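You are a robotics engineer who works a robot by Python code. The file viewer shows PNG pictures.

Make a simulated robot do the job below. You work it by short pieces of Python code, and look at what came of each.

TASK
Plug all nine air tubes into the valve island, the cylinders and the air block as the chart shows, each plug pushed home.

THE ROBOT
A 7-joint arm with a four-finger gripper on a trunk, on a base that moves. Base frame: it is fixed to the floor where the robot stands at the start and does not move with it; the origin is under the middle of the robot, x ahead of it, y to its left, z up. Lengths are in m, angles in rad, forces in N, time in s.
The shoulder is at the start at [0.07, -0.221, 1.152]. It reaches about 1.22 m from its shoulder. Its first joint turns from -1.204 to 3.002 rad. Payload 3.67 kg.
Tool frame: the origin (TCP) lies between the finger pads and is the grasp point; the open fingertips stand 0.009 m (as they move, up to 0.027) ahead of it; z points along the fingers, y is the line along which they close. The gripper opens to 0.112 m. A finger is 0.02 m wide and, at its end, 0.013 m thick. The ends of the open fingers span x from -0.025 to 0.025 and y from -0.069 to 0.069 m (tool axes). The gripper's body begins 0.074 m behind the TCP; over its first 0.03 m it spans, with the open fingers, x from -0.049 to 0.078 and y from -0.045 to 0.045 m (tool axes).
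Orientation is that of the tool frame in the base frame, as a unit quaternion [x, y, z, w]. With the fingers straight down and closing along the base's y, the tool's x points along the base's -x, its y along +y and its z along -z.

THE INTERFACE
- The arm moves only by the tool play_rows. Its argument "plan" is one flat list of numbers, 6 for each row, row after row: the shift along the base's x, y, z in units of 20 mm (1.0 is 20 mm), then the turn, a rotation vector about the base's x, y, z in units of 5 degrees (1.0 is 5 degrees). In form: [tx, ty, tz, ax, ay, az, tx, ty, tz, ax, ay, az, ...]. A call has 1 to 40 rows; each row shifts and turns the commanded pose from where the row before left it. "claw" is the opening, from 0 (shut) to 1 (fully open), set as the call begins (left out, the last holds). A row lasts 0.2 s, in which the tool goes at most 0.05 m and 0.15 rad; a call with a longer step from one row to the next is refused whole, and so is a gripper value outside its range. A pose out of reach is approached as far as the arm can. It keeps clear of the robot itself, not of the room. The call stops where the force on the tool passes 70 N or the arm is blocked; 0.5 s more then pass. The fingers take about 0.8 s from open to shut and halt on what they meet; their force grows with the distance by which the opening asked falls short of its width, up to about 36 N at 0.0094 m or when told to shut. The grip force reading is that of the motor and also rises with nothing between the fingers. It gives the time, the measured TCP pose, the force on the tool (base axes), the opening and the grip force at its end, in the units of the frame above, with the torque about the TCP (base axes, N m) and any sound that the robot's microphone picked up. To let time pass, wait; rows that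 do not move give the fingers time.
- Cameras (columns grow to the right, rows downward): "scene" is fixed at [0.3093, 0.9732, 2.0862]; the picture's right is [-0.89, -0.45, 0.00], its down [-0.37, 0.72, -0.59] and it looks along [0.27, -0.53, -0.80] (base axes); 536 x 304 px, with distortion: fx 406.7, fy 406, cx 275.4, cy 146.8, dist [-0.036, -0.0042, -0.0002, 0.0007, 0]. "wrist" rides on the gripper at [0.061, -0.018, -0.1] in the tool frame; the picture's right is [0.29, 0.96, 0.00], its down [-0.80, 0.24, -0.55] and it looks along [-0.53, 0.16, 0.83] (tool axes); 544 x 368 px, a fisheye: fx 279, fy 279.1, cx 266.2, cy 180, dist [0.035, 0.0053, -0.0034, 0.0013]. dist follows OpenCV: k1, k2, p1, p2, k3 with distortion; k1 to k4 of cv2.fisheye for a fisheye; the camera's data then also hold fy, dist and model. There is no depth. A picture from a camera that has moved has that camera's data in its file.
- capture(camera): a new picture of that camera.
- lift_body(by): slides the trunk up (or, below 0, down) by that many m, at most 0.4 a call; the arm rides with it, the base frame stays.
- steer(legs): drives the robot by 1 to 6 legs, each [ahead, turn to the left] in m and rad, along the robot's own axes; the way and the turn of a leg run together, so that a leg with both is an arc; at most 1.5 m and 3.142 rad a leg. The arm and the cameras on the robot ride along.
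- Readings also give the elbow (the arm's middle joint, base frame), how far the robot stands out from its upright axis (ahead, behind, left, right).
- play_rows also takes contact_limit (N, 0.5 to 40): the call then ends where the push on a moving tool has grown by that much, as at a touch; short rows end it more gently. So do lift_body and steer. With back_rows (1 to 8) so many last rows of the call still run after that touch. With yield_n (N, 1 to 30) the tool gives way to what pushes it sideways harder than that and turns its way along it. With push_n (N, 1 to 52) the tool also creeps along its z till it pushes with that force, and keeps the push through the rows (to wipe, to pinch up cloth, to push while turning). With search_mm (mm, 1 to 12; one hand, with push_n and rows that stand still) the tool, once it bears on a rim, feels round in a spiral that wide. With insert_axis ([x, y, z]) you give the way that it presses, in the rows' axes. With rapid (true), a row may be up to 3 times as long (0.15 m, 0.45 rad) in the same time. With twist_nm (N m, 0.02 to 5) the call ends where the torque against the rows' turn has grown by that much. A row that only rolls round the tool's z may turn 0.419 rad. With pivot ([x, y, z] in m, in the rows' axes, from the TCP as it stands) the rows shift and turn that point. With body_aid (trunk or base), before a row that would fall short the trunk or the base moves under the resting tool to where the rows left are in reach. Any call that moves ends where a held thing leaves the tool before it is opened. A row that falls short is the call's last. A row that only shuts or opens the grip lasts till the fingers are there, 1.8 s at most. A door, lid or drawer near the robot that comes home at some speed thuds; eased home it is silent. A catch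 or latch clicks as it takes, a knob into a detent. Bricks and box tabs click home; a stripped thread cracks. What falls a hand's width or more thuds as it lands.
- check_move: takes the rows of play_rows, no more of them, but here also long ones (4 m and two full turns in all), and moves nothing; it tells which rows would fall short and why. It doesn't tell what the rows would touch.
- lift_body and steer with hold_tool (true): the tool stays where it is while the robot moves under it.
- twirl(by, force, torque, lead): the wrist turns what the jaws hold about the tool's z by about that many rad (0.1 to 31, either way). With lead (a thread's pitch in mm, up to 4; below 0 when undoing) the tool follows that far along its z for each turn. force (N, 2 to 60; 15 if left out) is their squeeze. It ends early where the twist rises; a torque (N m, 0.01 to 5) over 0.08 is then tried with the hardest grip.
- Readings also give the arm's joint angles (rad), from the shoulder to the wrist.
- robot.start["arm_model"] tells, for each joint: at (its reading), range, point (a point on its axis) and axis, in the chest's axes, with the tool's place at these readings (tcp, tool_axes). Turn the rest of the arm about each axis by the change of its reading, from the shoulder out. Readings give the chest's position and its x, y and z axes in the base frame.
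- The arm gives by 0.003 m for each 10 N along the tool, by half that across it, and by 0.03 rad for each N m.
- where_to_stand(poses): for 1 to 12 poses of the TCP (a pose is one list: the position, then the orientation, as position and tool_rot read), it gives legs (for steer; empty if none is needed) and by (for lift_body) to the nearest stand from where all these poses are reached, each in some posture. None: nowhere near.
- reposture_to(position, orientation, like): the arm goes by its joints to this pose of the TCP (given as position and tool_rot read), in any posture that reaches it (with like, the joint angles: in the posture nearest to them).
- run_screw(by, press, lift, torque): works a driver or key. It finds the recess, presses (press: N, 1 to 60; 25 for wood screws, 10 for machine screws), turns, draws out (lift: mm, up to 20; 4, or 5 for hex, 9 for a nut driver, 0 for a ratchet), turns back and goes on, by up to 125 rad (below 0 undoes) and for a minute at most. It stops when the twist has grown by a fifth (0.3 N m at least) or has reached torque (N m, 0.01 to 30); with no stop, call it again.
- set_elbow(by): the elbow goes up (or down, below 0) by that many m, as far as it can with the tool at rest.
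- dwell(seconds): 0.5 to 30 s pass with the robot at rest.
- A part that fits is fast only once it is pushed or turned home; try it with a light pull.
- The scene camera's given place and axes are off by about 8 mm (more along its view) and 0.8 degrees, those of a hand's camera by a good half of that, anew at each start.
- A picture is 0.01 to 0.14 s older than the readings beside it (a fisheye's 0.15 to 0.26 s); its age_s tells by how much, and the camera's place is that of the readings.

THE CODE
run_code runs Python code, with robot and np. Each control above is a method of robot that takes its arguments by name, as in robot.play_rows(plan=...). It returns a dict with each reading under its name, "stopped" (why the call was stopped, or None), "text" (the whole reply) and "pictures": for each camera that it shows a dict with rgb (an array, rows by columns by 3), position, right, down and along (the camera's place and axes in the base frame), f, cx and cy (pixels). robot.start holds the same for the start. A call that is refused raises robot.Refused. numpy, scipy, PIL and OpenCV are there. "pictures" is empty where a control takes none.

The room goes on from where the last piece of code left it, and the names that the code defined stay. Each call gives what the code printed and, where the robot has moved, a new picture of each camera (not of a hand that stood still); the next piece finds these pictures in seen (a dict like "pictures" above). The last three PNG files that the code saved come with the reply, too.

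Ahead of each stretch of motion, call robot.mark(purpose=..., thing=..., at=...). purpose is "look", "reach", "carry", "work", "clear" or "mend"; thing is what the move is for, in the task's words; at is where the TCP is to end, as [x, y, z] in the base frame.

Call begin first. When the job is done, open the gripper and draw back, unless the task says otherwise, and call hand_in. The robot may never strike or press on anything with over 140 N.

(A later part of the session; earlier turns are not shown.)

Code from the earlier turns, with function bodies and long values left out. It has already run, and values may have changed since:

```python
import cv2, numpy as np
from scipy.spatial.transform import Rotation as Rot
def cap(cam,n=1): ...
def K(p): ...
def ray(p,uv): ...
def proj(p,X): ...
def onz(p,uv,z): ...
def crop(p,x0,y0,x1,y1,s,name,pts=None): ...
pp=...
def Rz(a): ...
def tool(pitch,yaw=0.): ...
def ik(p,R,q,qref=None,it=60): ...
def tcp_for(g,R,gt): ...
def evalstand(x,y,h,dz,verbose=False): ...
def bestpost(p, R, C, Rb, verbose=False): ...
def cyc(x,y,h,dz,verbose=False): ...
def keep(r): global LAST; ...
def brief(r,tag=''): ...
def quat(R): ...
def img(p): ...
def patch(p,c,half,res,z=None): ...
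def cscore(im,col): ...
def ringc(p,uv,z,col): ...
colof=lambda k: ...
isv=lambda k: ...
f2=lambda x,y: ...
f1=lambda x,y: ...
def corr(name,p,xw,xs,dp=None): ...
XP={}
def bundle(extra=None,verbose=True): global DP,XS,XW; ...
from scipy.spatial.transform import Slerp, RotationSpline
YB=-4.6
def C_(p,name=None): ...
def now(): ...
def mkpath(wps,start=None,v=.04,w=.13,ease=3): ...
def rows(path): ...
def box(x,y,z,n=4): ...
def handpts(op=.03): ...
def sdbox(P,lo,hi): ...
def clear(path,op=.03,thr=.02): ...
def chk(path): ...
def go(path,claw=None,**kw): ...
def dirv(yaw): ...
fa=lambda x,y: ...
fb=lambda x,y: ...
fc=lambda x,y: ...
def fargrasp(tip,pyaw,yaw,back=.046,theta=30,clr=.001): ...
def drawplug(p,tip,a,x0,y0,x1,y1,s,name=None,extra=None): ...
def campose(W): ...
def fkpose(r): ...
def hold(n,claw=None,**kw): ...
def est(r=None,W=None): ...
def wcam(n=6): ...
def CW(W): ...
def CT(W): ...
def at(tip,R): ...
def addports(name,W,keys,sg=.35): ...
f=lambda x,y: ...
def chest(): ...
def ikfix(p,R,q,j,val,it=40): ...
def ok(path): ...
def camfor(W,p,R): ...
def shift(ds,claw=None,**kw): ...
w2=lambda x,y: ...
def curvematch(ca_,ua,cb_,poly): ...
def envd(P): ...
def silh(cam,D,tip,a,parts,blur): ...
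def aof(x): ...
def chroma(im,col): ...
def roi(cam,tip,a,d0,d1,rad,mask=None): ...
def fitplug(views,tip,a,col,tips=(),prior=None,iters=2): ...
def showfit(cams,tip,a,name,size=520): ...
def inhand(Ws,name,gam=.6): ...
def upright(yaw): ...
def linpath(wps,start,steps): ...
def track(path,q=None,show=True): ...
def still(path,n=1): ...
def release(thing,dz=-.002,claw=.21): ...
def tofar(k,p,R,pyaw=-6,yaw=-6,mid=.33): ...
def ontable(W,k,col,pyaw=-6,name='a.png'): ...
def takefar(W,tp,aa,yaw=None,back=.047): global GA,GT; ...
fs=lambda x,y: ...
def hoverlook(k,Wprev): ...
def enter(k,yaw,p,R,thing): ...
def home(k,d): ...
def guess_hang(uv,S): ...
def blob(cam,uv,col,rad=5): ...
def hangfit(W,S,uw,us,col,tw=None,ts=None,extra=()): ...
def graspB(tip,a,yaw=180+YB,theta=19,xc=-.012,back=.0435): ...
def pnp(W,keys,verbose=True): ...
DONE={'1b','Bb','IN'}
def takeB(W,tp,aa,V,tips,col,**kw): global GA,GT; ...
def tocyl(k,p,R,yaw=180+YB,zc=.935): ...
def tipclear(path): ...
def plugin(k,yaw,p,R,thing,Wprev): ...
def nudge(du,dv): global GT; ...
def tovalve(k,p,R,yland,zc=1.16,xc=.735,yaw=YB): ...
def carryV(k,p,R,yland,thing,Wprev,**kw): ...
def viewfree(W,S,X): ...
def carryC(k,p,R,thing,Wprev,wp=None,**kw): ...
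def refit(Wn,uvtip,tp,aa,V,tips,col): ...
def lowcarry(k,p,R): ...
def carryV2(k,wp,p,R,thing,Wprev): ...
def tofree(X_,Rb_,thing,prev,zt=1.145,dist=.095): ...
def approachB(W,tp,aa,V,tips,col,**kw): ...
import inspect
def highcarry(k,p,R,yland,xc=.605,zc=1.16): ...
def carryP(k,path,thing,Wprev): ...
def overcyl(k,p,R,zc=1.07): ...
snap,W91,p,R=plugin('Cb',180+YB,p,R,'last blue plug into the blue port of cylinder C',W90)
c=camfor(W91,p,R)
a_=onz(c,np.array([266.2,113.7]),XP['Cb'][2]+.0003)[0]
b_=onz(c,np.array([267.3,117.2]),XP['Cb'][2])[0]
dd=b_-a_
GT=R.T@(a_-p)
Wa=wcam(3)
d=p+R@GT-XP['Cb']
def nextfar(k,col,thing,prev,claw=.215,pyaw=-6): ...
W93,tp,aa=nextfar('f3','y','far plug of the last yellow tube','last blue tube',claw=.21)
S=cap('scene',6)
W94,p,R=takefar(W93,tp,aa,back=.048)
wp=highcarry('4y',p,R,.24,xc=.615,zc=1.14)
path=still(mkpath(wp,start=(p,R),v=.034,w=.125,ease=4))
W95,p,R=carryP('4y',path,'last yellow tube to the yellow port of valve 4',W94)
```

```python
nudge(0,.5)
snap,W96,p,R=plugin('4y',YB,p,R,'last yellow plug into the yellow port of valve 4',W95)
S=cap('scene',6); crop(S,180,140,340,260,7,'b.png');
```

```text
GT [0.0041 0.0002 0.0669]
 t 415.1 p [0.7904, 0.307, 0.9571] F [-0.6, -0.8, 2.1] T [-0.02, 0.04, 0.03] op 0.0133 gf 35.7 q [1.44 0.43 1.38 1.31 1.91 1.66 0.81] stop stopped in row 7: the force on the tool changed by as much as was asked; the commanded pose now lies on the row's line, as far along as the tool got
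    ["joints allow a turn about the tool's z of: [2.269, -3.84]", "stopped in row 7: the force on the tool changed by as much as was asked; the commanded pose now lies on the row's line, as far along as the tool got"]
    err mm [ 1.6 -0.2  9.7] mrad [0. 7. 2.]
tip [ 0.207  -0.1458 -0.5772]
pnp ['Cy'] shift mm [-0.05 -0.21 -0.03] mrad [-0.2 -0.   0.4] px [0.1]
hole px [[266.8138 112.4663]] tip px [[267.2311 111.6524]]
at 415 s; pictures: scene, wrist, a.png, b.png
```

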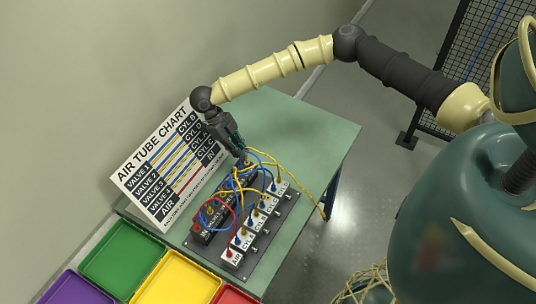

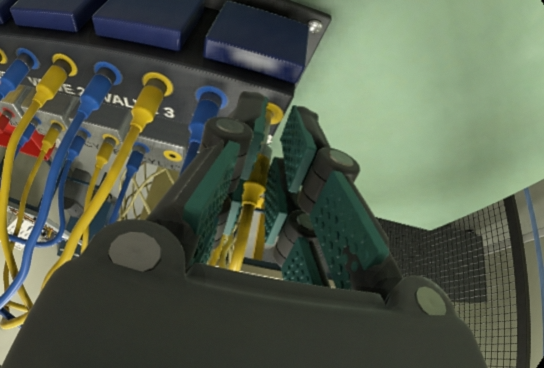

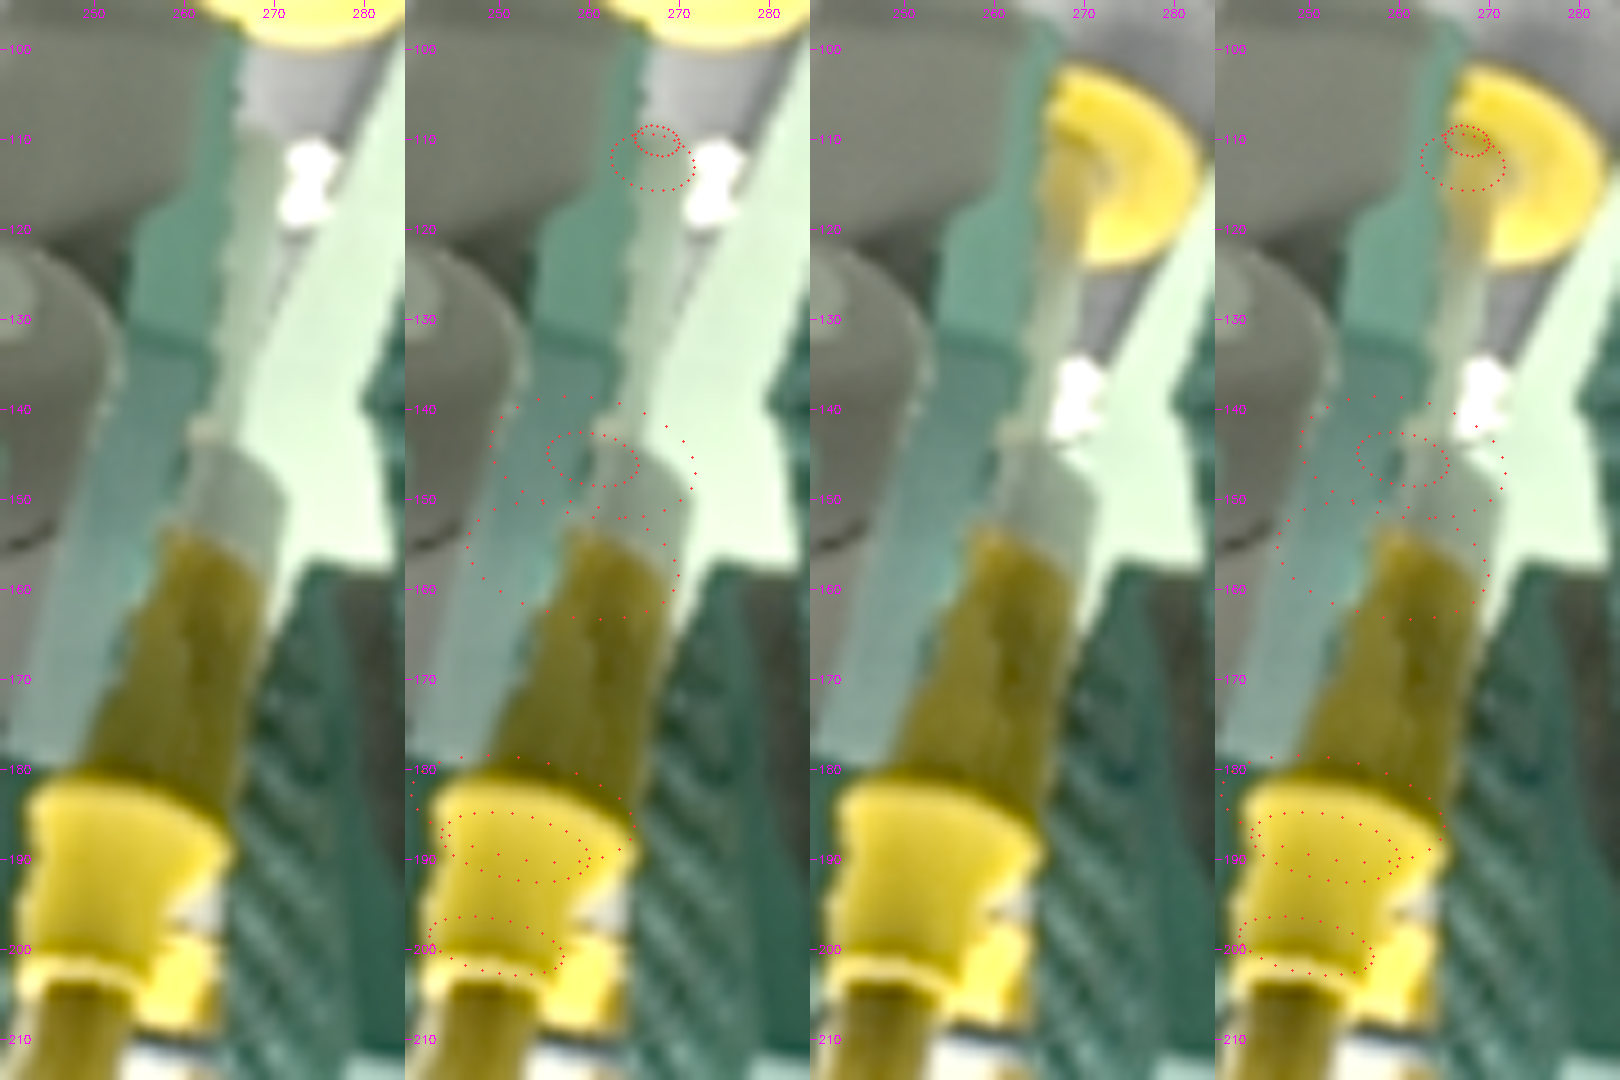

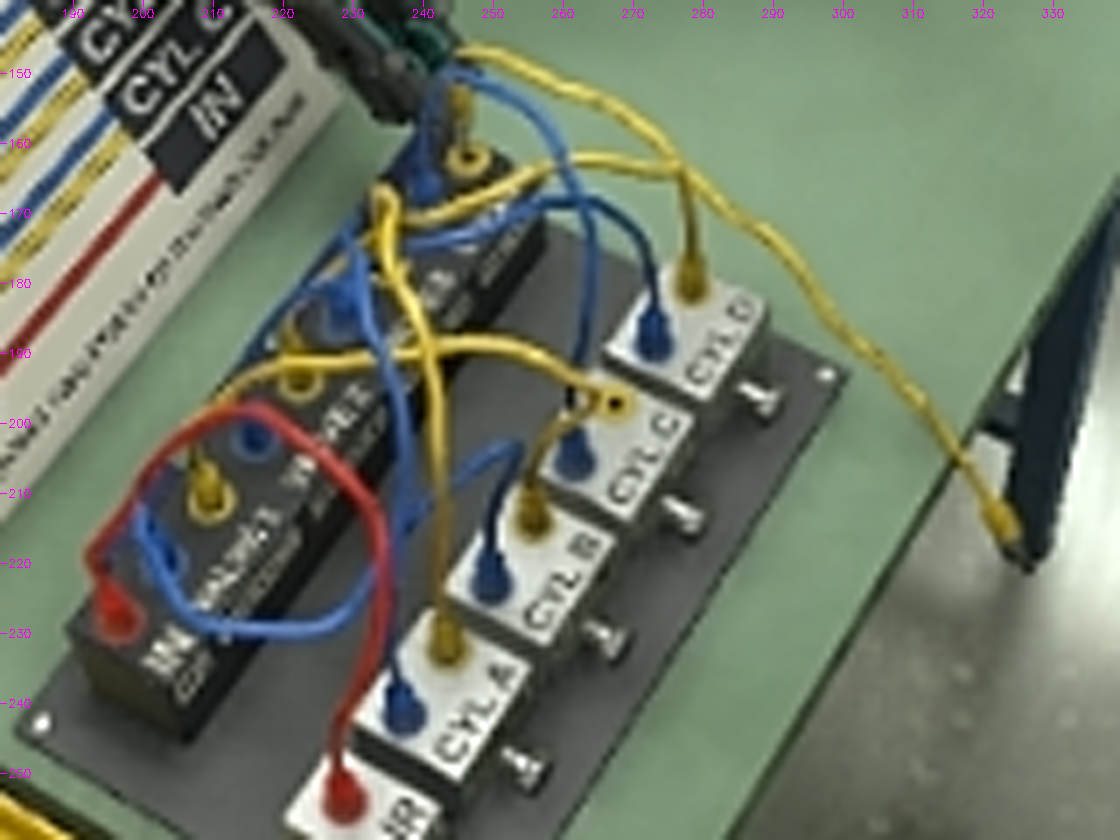

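```python
def retry(k,W,p,R,tippx,holepx,thing):
    global GT
    c=camfor(W,p,R); a_=onz(c,np.array(tippx,float),XP[k][2])[0]; b_=onz(c,np.array(holepx,float),XP[k][2])[0]; dd=b_-a_; print(dd*1000)
    GT=R.T@(a_-p); print('GT',GT)
    robot.mark(purpose='work',thing=thing,at=[float(v) for v in p+[dd[0],dd[1],-.028]])
    r=shift([[dd[0]*.6,dd[1]*.6,.0008],[dd[0]*.4,dd[1]*.4,0],[0,0,-.002],[0,0,-.003],[0,0,-.003],[0,0,-.003]],contact_limit=7)
    Wa=wcam(3); p,R=pnp(Wa,list(pp),False); d=p+R@GT-XP[k]; print(d*1000)
    if d[2]<-.005:
        snap,Wb,p,R=home(k,d+[0,0,.0005]); inhand([Wa,Wb],'a.png')
        if snap: DONE.add(k)
        return snap,Wb,p,R
    inhand([W,Wa],'a.png'); return False,Wa,p,R
snap,W97,p,R=retry('4y',W96,p,R,(267.0,111.7),(267.4,113.6),'last yellow plug into the yellow port of valve 4')
S=cap('scene',6); crop(S,180,140,340,260,7,'b.png');
```

```text
[-1.7272 -0.5872  0.    ]
GT [ 0.0042 -0.      0.0661]
 t 416.7 p [0.7873, 0.3083, 0.9473] F [-2.9, -0.5, 1.5] T [0.01, 0.19, -0.02] op 0.0133 gf 36.0 q [1.43 0.43 1.37 1.3  1.91 1.66 0.81] stop None
    ["joints allow a turn about the tool's z of: [2.269, -3.84]"]
[ -1.7858   0.1455 -10.1645]
 t 418.5 p [0.7881, 0.3069, 0.9275] F [-3.7, 0.0, 14.6] T [0.08, 0.41, -0.01] op 0.0133 gf 35.8 q [1.42 0.42 1.36 1.28 1.9  1.64 0.79] stop None
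    ["joints allow a turn about the tool's z of: [2.269, -3.84]", 'heard: snap']
SNAP tip [ -1.4789   0.055  -29.2874] corner [36.3575 -2.9553 -5.9768]
 t 419.6 p [0.7876, 0.3069, 0.9279] F [-2.0, 0.5, -7.1] T [0.09, -0.06, -0.05] op 0.0133 gf 35.9 q [1.42 0.42 1.36 1.3  1.89 1.63 0.8 ] stop None
    ['mean force: [-1.25, 1.64, -5.62]', "joints allow a turn about the tool's z of: [2.269, -3.84]"]
pulled: tip [ -0.7542   0.1879 -29.5364]
at 420 s; pictures: scene, wrist, a.png, b.png
```

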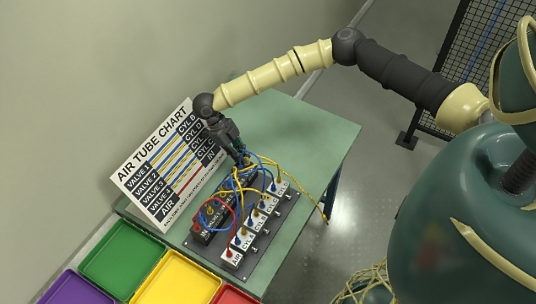

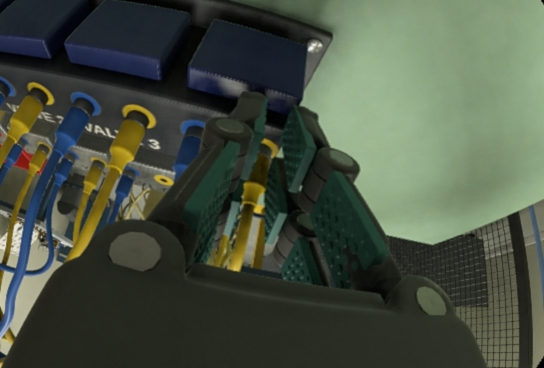

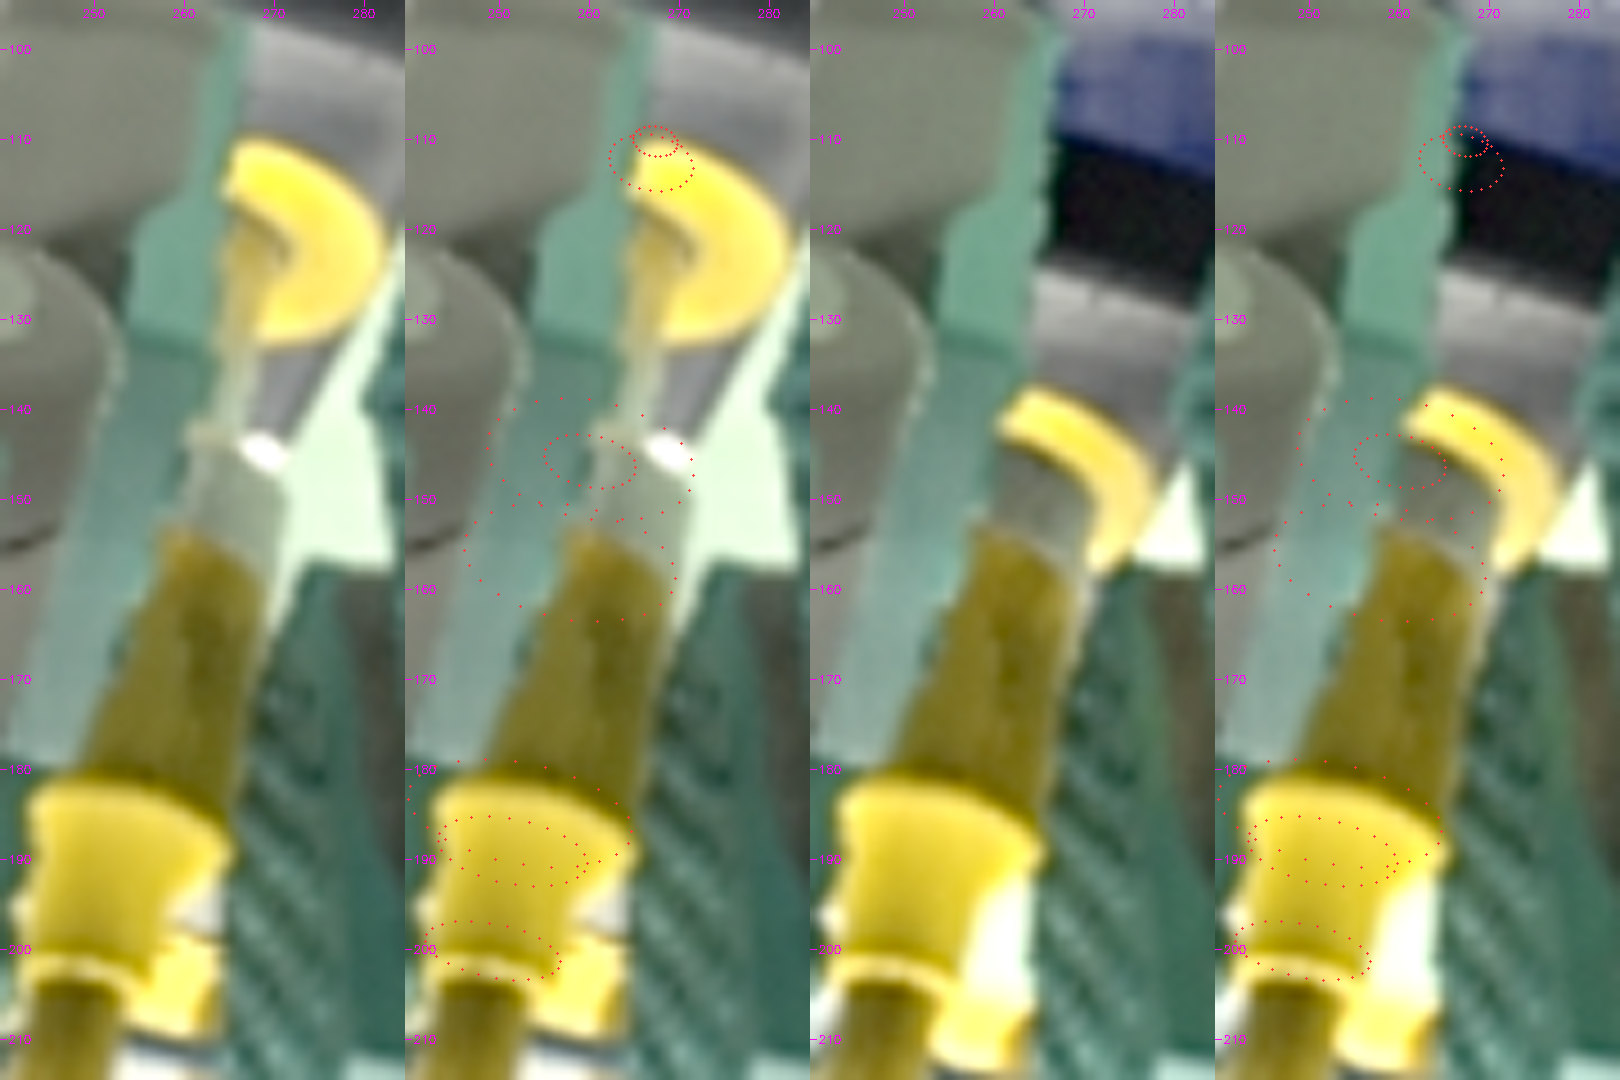

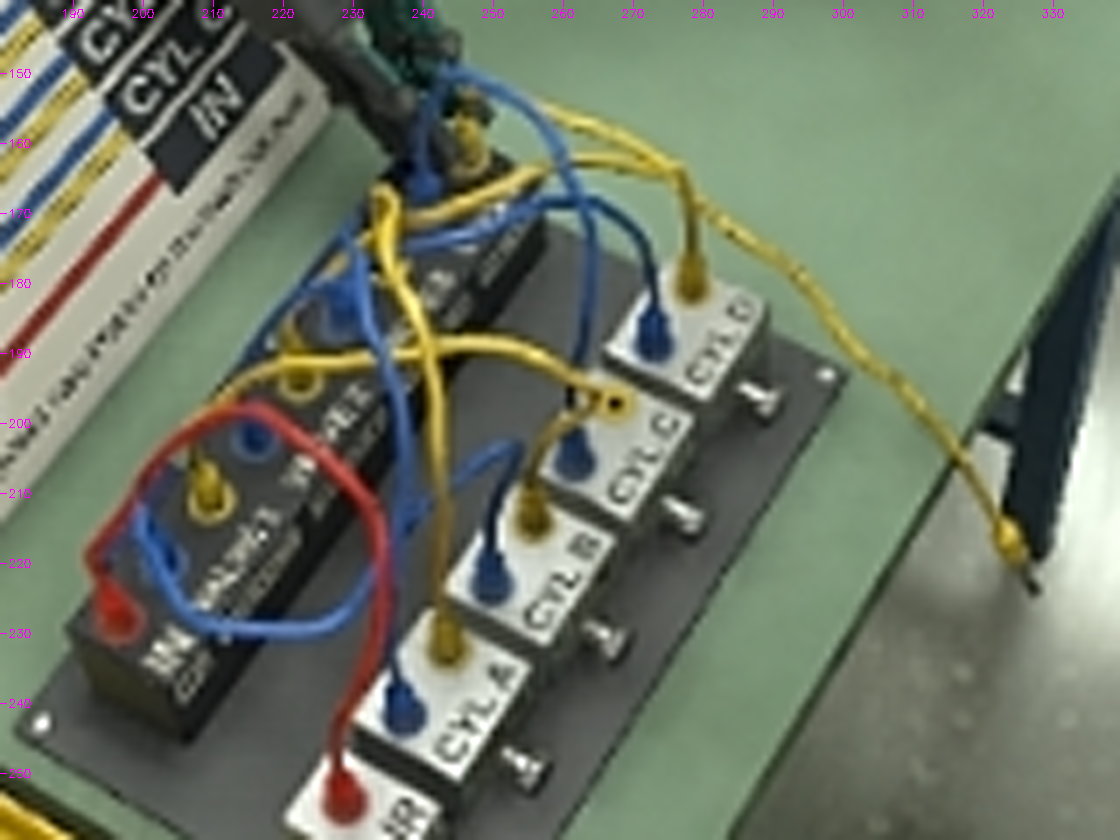

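```python
uv=blob(S,(323.8,216.5),'y',3); X_=guess_hang(uv,S); print(uv,X_)
W98,S98=tofree(X_+[0,-.004,-.004],tool(80,180+YB),'free plug of the last yellow tube','last yellow plug in valve 4')
```

```text
[323.3824 216.3035] [0.4507 0.3257 0.772 ]
 t 420.3 p [0.7892, 0.3072, 0.9288] F [0.4, -0.1, 0.3] T [-0.02, 0.0, -0.01] op 0.0228 gf 0.1 q [1.42 0.42 1.36 1.29 1.89 1.63 0.8 ] stop None
    ["joints allow a turn about the tool's z of: [2.269, -3.84]"]
rows 30 {('tips', 'valve'): (0.0047, 0), ('tips', 'sol'): (0.0058, 0)}
q min [ 1.34  0.39  1.24  1.22  1.28  1.33 -1.63] max [1.67 0.81 1.52 2.39 1.92 1.76 0.79] end [ 1.34  0.78  1.24  2.29  1.28  1.33 -1.63]
 t 426.8 p [0.4564, 0.319, 0.8903] F [-0.1, -0.5, -0.1] T [0.01, -0.01, 0.0] op 0.0228 gf 0.0 q [ 1.34  0.78  1.23  2.3   1.28  1.33 -1.63] stop None
    ["joints allow a turn about the tool's z of: [4.712, -1.396]"]
    err mm [-3.6 -1.9  0.4] mrad [ 1. -4. -2.]
[262 109] [323 215]
at 427 s; pictures: scene, wrist, a.png
```

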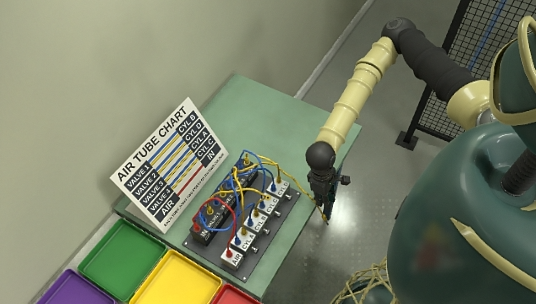

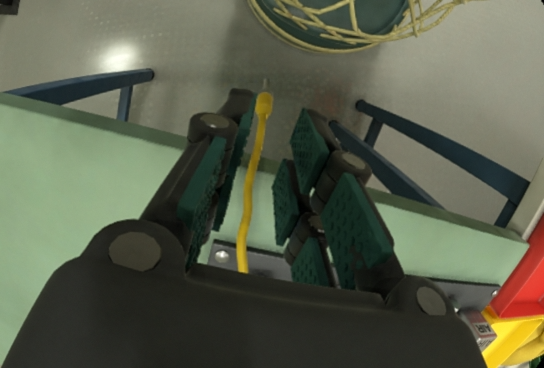

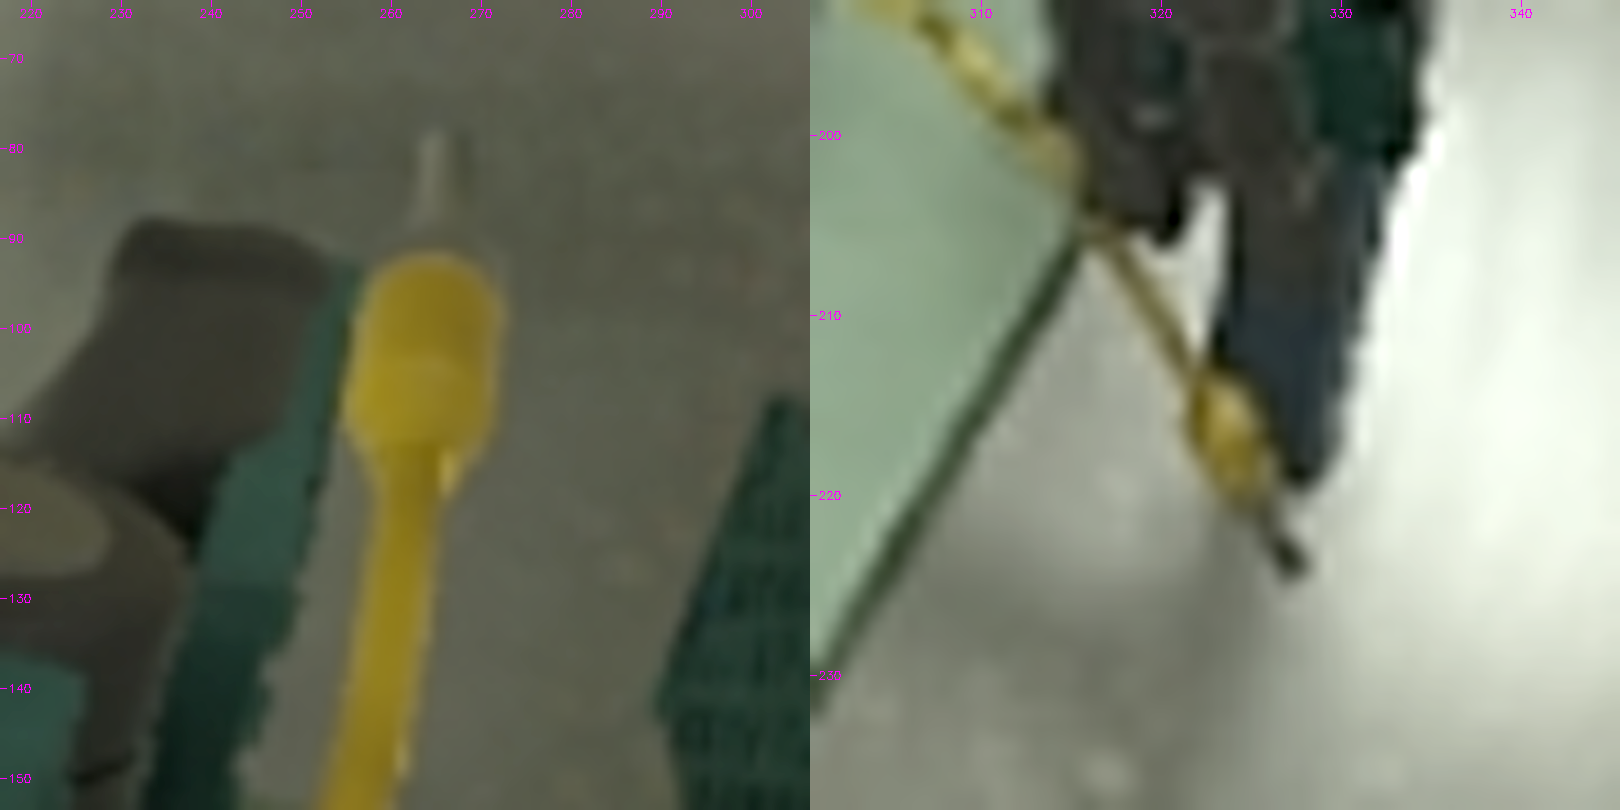

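```python
tp,aa,V,tips=hangfit(W98,S98,(263.7,102),(323.8,217),'y',(266.3,80.0),(327.4,224.1))
KW=dict(back=.0455,theta=19,xc=-.013)
pg,Rg=graspB(tp,aa,**KW); print(pg,Rg[:,2]); clear(linpath([(pg,Rg)],(pg,Rg),[1]),op=.034,thr=.03)
assert 55<np.degrees(np.arcsin(-aa[2]))<72 and np.linalg.norm(tp-aa*.046-X_)<.02
W99,tp2,aa2=approachB(W98,tp,aa,V,tips,'y',**KW)
```

```text
pnp: too few ports
mid [0.4504 0.3215 0.7607] [array([-0.2472,  0.9717]), array([0.2207, 0.149 ])]
tipL [0.4298 0.3229 0.7203] [array([-0.187 ,  1.5015]), array([0.3994, 0.1735])] 0.045331013047928984
tip [0.428 0.323 0.719] a [-0.4572  0.0068 -0.8893] tilt 62.8 az 179.2 sd mm [0.2 0.1 0.8] deg [0.5 0.3]
[0.4398 0.3241 0.7877] [-0.1436 -0.0168 -0.9895]
rows 1 {('tips', 'table'): (0.0245, 1), ('links', 'table'): (0.0164, 0)}
rows 8 {}
 t 428.8 p [0.4426, 0.3255, 0.7999] F [-0.2, -0.4, 0.6] T [0.0, 0.01, 0.01] op 0.0345 gf 0.0 q [ 1.23  0.72  1.14  2.21  1.09  1.26 -1.6 ] stop None
    ["joints allow a turn about the tool's z of: [5.236, -4.014]"]
    err mm [ 0.6  1.2 -0.7] mrad [4. 3. 0.]
tip [0.429  0.3221 0.7158] a [-0.4383  0.0047 -0.8988] tilt 64.0 az 179.4 sd mm [0.2 0.1 0.5] deg [0.4 0.2]
tip px [[263.1092 103.8961]]
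at 429 s; pictures: scene, wrist, a.png
```

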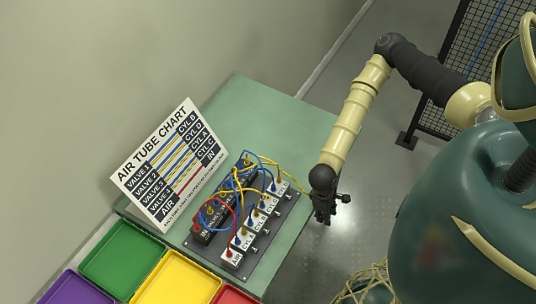

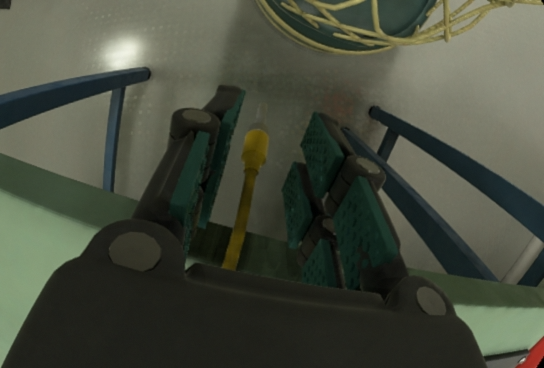

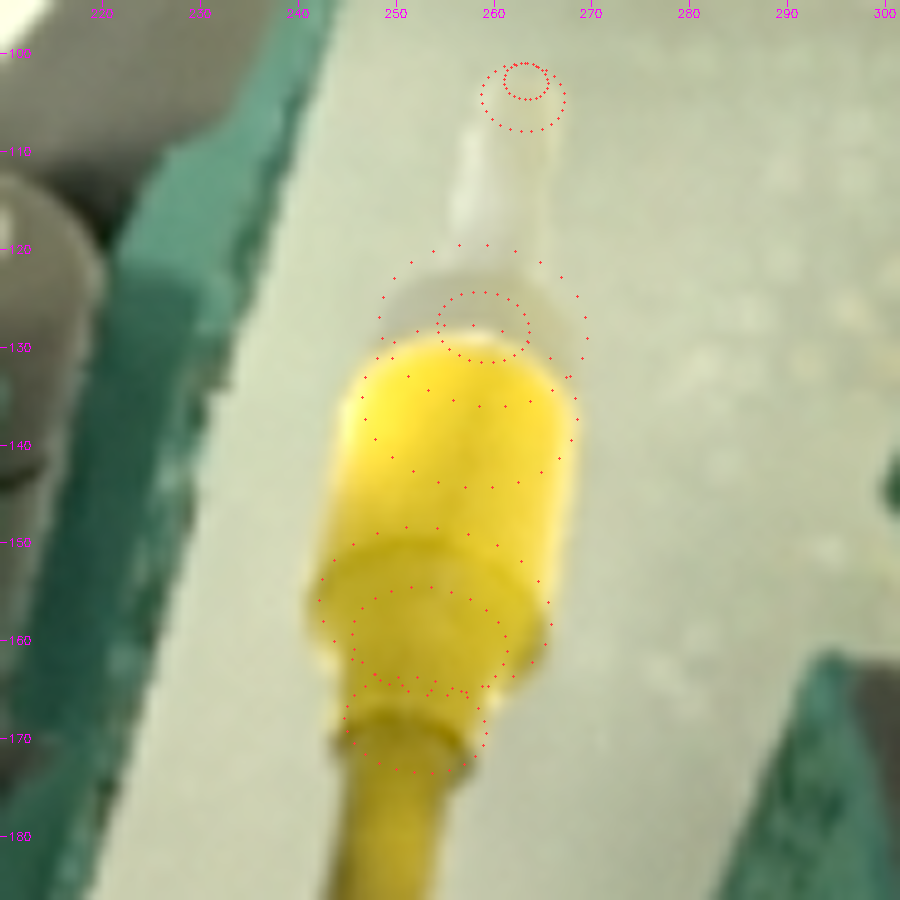

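```python
tp2,aa2=refit(W99,(262.6,104.8),tp2,aa2,V,tips,'y')
KW=dict(back=.045,theta=19,xc=-.013)
W100,p,R=takeB(W99,tp2,aa2,V,tips,'y',**KW)
```

```text
tip [0.4297 0.322  0.7156] a [-0.4235  0.0024 -0.9059] tilt 64.9 az 179.7 sd mm [0.2 0.  0.5] deg [0.2 0.1]
rows 3 {}
 t 429.9 p [0.4383, 0.3232, 0.7876] F [0.4, -0.1, -0.1] T [0.02, 0.0, -0.01] op 0.0345 gf 0.0 q [ 1.2   0.72  1.13  2.21  1.01  1.26 -1.56] stop None
    ["joints allow a turn about the tool's z of: [5.236, -3.665]"]
    err mm [-0.4 -0.1  1.2] mrad [ 1. -2.  0.]
 t 430.9 p [0.438, 0.3231, 0.788] F [-0.3, 0.0, -0.2] T [-0.01, 0.06, 0.0] op 0.0136 gf 36.0 q [ 1.2   0.72  1.13  2.21  1.01  1.26 -1.56] stop None
    ['mean force: [-0.01, -0.32, 0.05]', "joints allow a turn about the tool's z of: [5.236, -3.665]"]
tip [0.0015 0.0003 0.0709] a [0.325  0.0048 0.9457] tilt -71.0 az 0.8 sd mm [0.1 0.1 0.2] deg [0.2 0.2]
before close [0.0013 0.001  0.0702] [0.3265 0.0017 0.9452] -> [0.0015 0.0003 0.0709] [0.325  0.0048 0.9457]
at 431 s; pictures: scene, wrist, a.png
```

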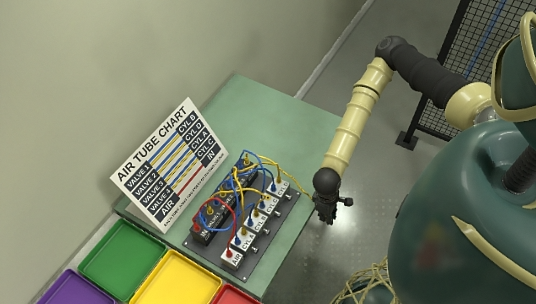

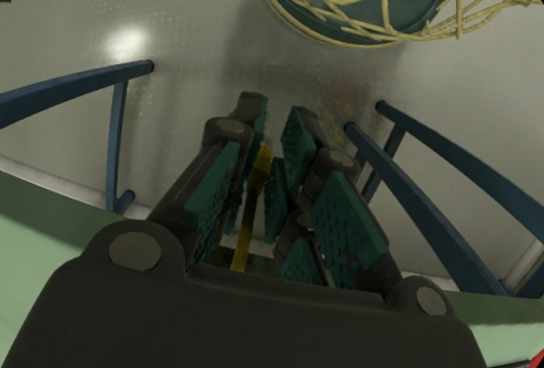

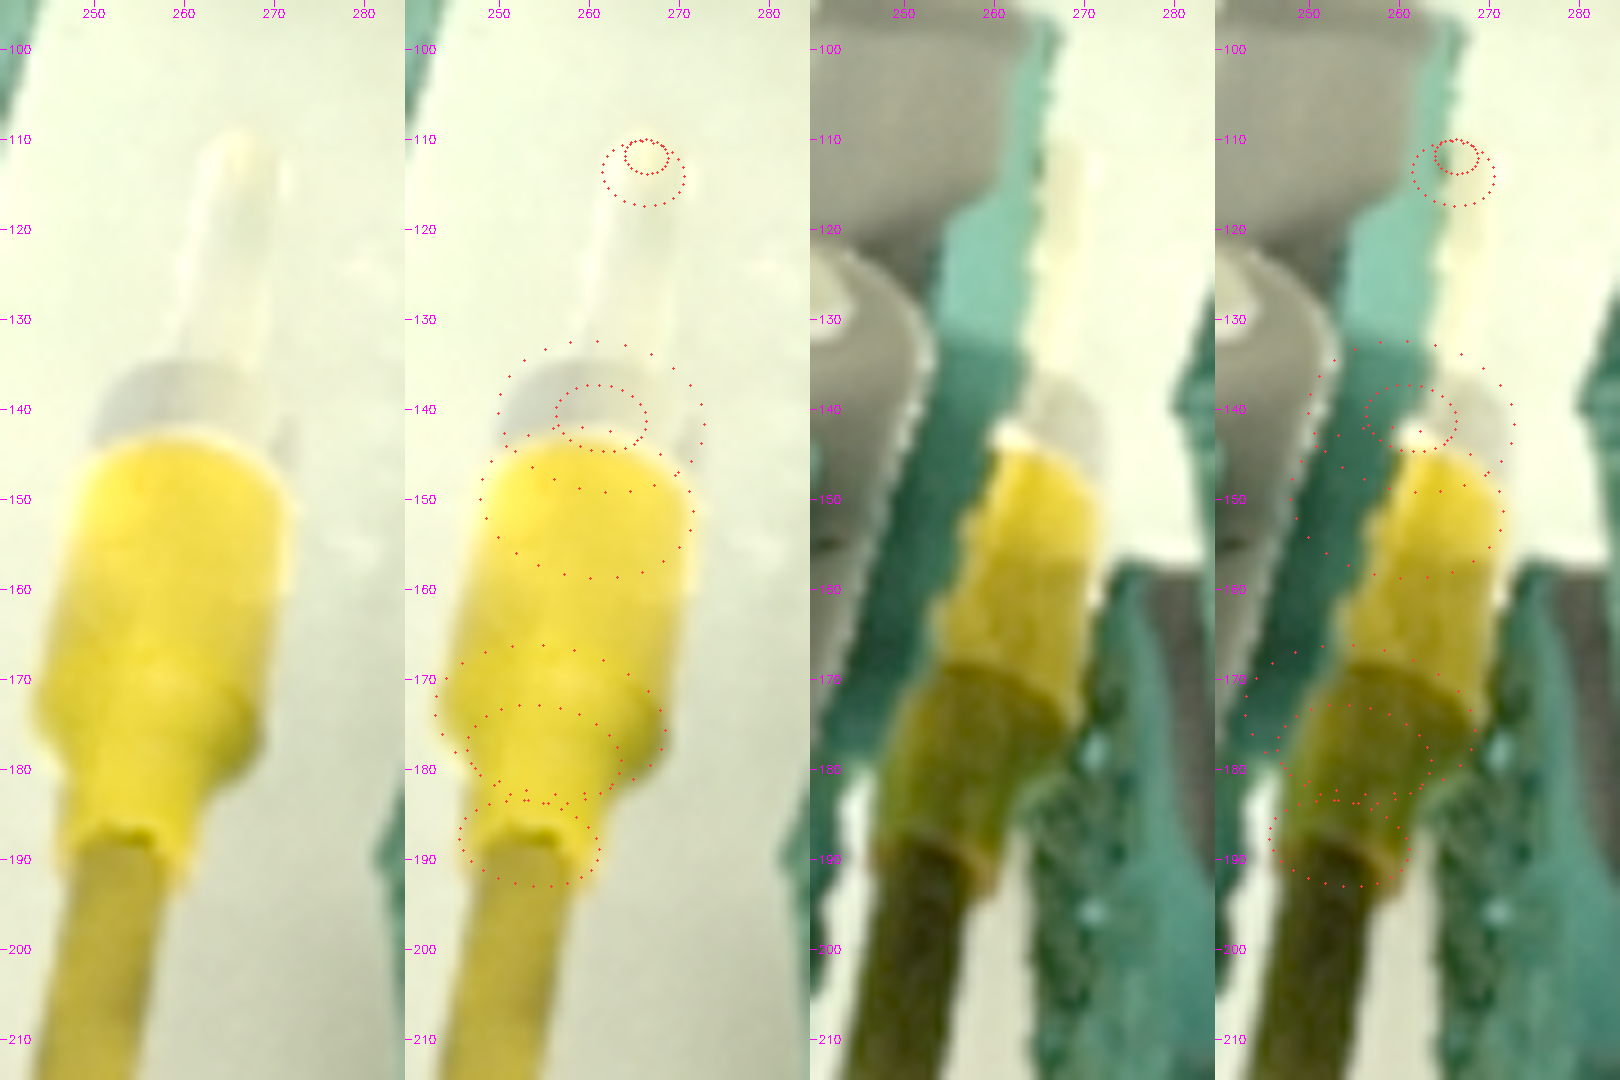

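```python
nudge(.8,-.3)
ct=CT(W100); dv=GT-ct['position']; GT=GT-dv/np.linalg.norm(dv)*.0012; print(GT)
k='Cy'; P=XP[k]; Ri=upright(180+YB); t0=p+R@GT; Rm=Slerp([0,1],Rot.from_matrix([R,Ri]))
wp=[at((t0[0],t0[1],.81),Rm(.12).as_matrix()),at((.478,.322,.95),Rm(.42).as_matrix()),at((.548,.345,1.05),Rm(.78).as_matrix()),at((.592,.388,1.035),Rm(.97).as_matrix()),at(P+[-.014,.001,.09],Ri),at(P+[-.001,0,.04],Ri),at(P+[0,0,.02],Ri)]
W101,p,R=carryC(k,p,R,'last yellow tube to the yellow port of cylinder C',W100,wp=wp)
hp=proj(camfor(W101,p,R),XP[k]); print('hole px',hp); crop(W101,245,75,295,125,18,'c.png',pts=hp);
```

```text
GT [0.0018 0.0007 0.0709]
[0.0022 0.0006 0.0698]
rows 22 {}
tip clearance {'cyl': 0.02}
q min [ 1.21  0.58  1.13  2.22  0.94  1.27 -1.56] max [ 1.65  0.8   1.45  2.49  1.32  1.51 -1.41] end [ 1.45  0.58  1.28  2.22  0.94  1.39 -1.44]
 t 435.9 p [0.6156, 0.3955, 0.9641] F [-0.5, -0.7, -0.2] T [0.02, 0.0, 0.03] op 0.0136 gf 35.8 q [ 1.45  0.58  1.28  2.22  0.94  1.39 -1.44] stop None
    ["joints allow a turn about the tool's z of: [5.061, -2.793]"]
    err mm [ 0.4  0.8 -1. ] mrad [-1.  1. -6.]
pnp: too few ports
tip [ 0.8228  0.7553 18.59  ] [ 0.0009 -0.0006 -1.    ] tip px [[266.9646 112.8609]]
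hole px [[268.9056  95.7464]]
at 436 s; pictures: scene, wrist, a.png, b.png, c.png
```

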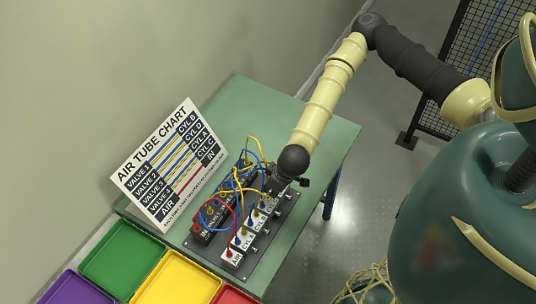

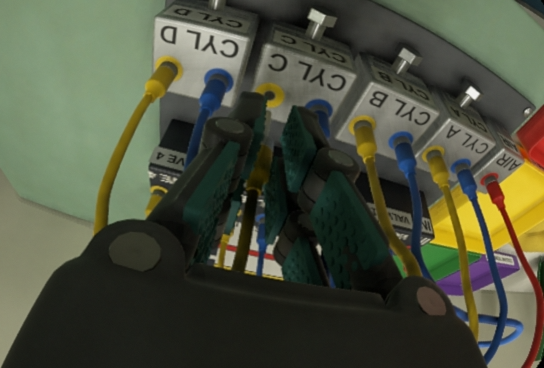

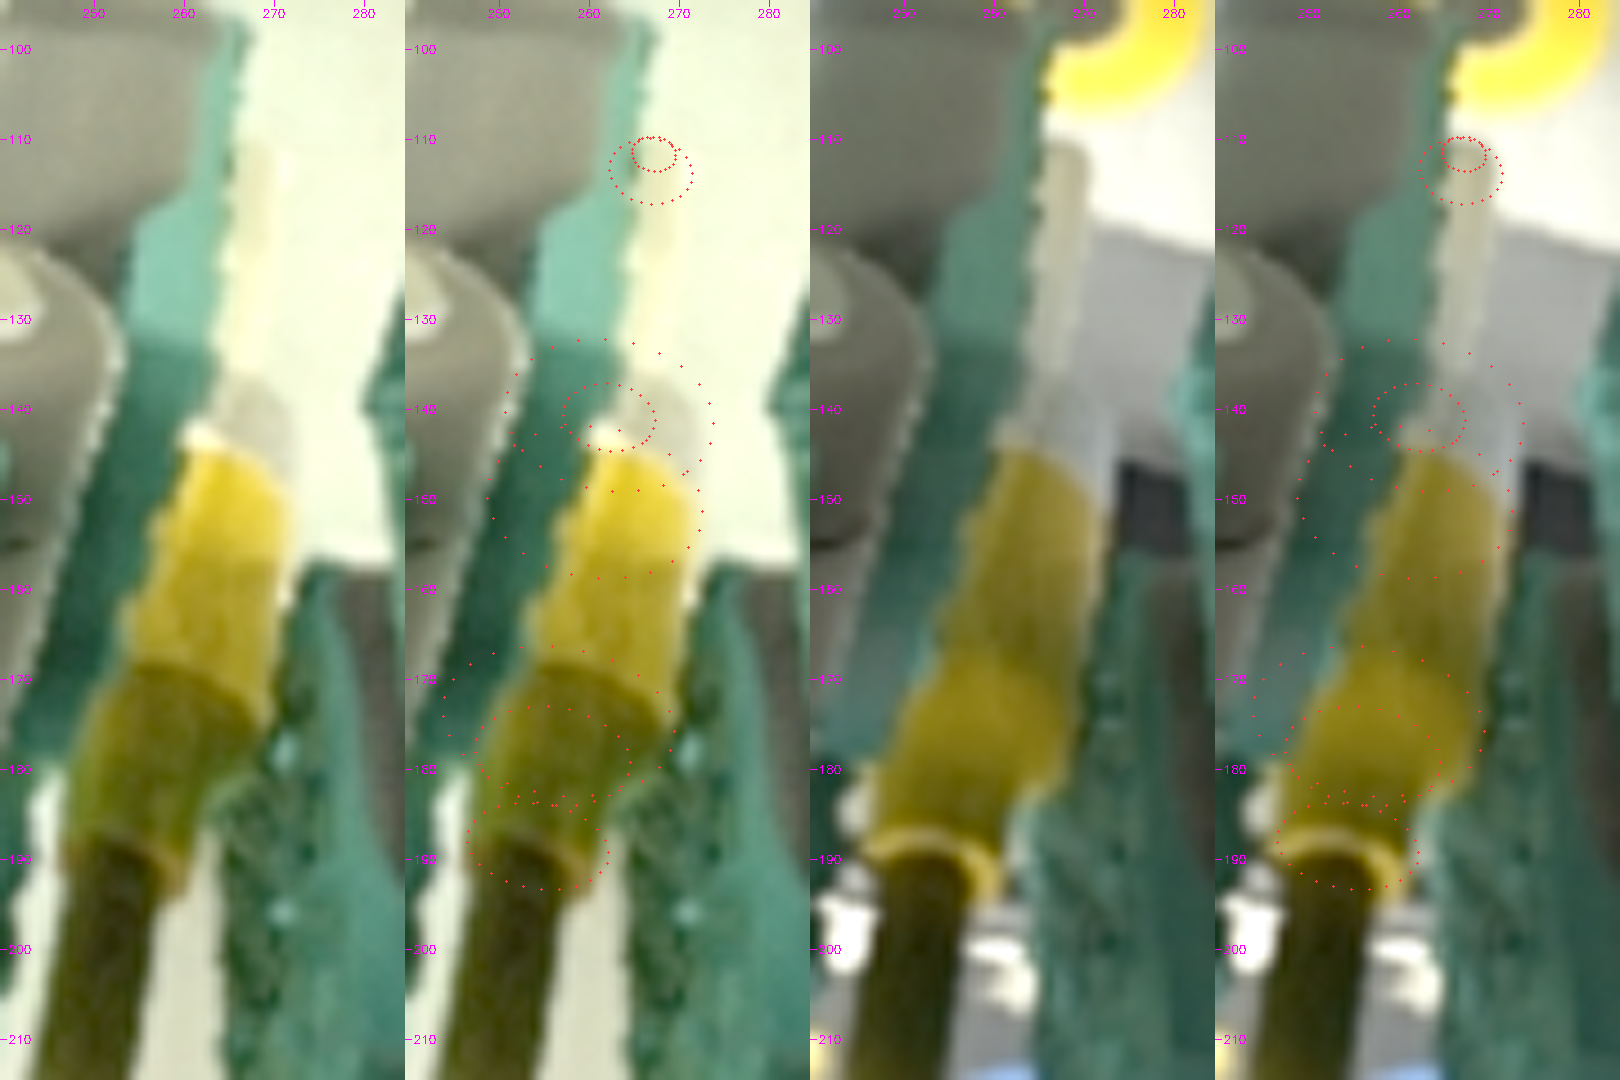

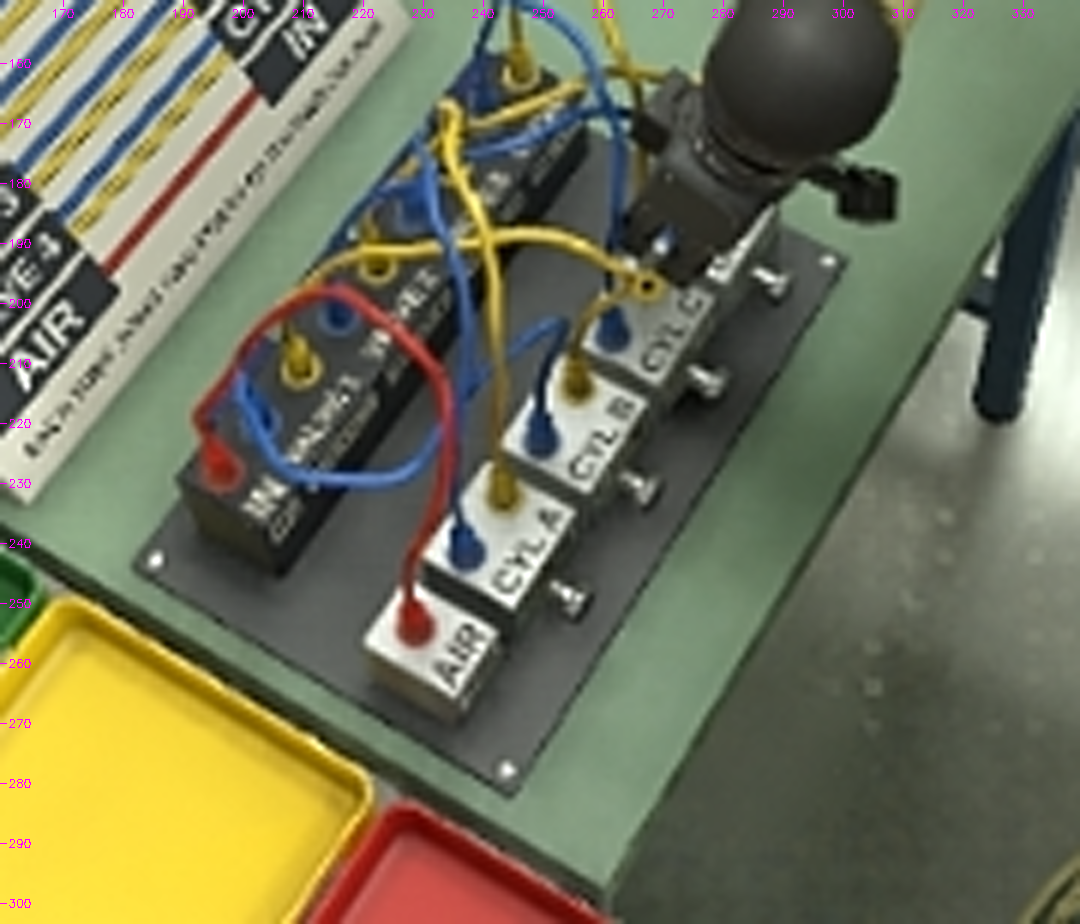

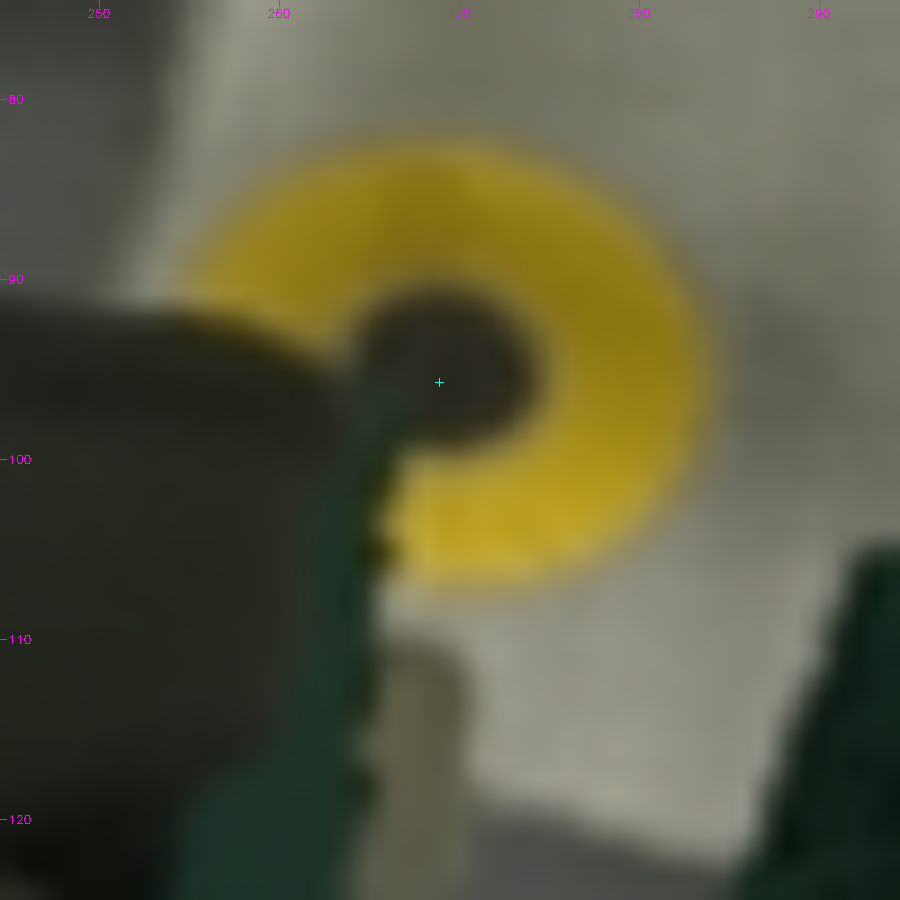

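```python
nudge(-.4,.1)
c=camfor(W101,p,R); d_=np.linalg.norm(XP['Cy']-c['position']); seenp=c['position']+ray(c,np.array([269.2,95.05]))[0]*d_
p=p+(XP['Cy']-seenp); print((XP['Cy']-seenp)*1000,(p+R@GT-XP['Cy'])*1000)
snap,W102,p,R=plugin('Cy',180+YB,p,R,'last yellow plug into the yellow port of cylinder C',W101)
```

```text
GT [0.0021 0.0004 0.0698]
[ 0.427  -0.1082  0.2878] [ 1.3586  0.4225 18.951 ]
 t 437.7 p [0.6141, 0.3955, 0.9351] F [-0.8, 1.7, 2.1] T [0.05, -0.06, 0.02] op 0.0136 gf 36.0 q [ 1.41  0.58  1.26  2.19  0.88  1.36 -1.44] stop None
    ["joints allow a turn about the tool's z of: [5.411, -2.793]"]
    err mm [-1.   0.6  1.1] mrad [ 1. -3.  5.]
tip [ -0.0266   0.6496 -10.0528]
 t 439.4 p [0.6128, 0.3954, 0.9158] F [2.7, 1.3, 17.2] T [0.03, -0.35, 0.08] op 0.0136 gf 35.2 q [ 1.4   0.57  1.23  2.18  0.83  1.35 -1.42] stop None
    ["joints allow a turn about the tool's z of: [5.585, -2.967]", 'heard: snap']
SNAP tip [ -0.6735   1.2055 -28.2584] corner [-36.8192   3.5843   4.4517]
 t 440.3 p [0.6133, 0.3952, 0.9162] F [1.8, 3.7, -6.3] T [0.1, -0.06, 0.07] op 0.0136 gf 36.1 q [ 1.4   0.57  1.24  2.18  0.86  1.35 -1.44] stop None
    ['mean force: [3.14, 3.03, -6.14]', "joints allow a turn about the tool's z of: [5.585, -2.793]"]
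pulled: tip [ -0.7494   0.3707 -28.5274]
at 440 s; pictures: scene, wrist, a.png
```

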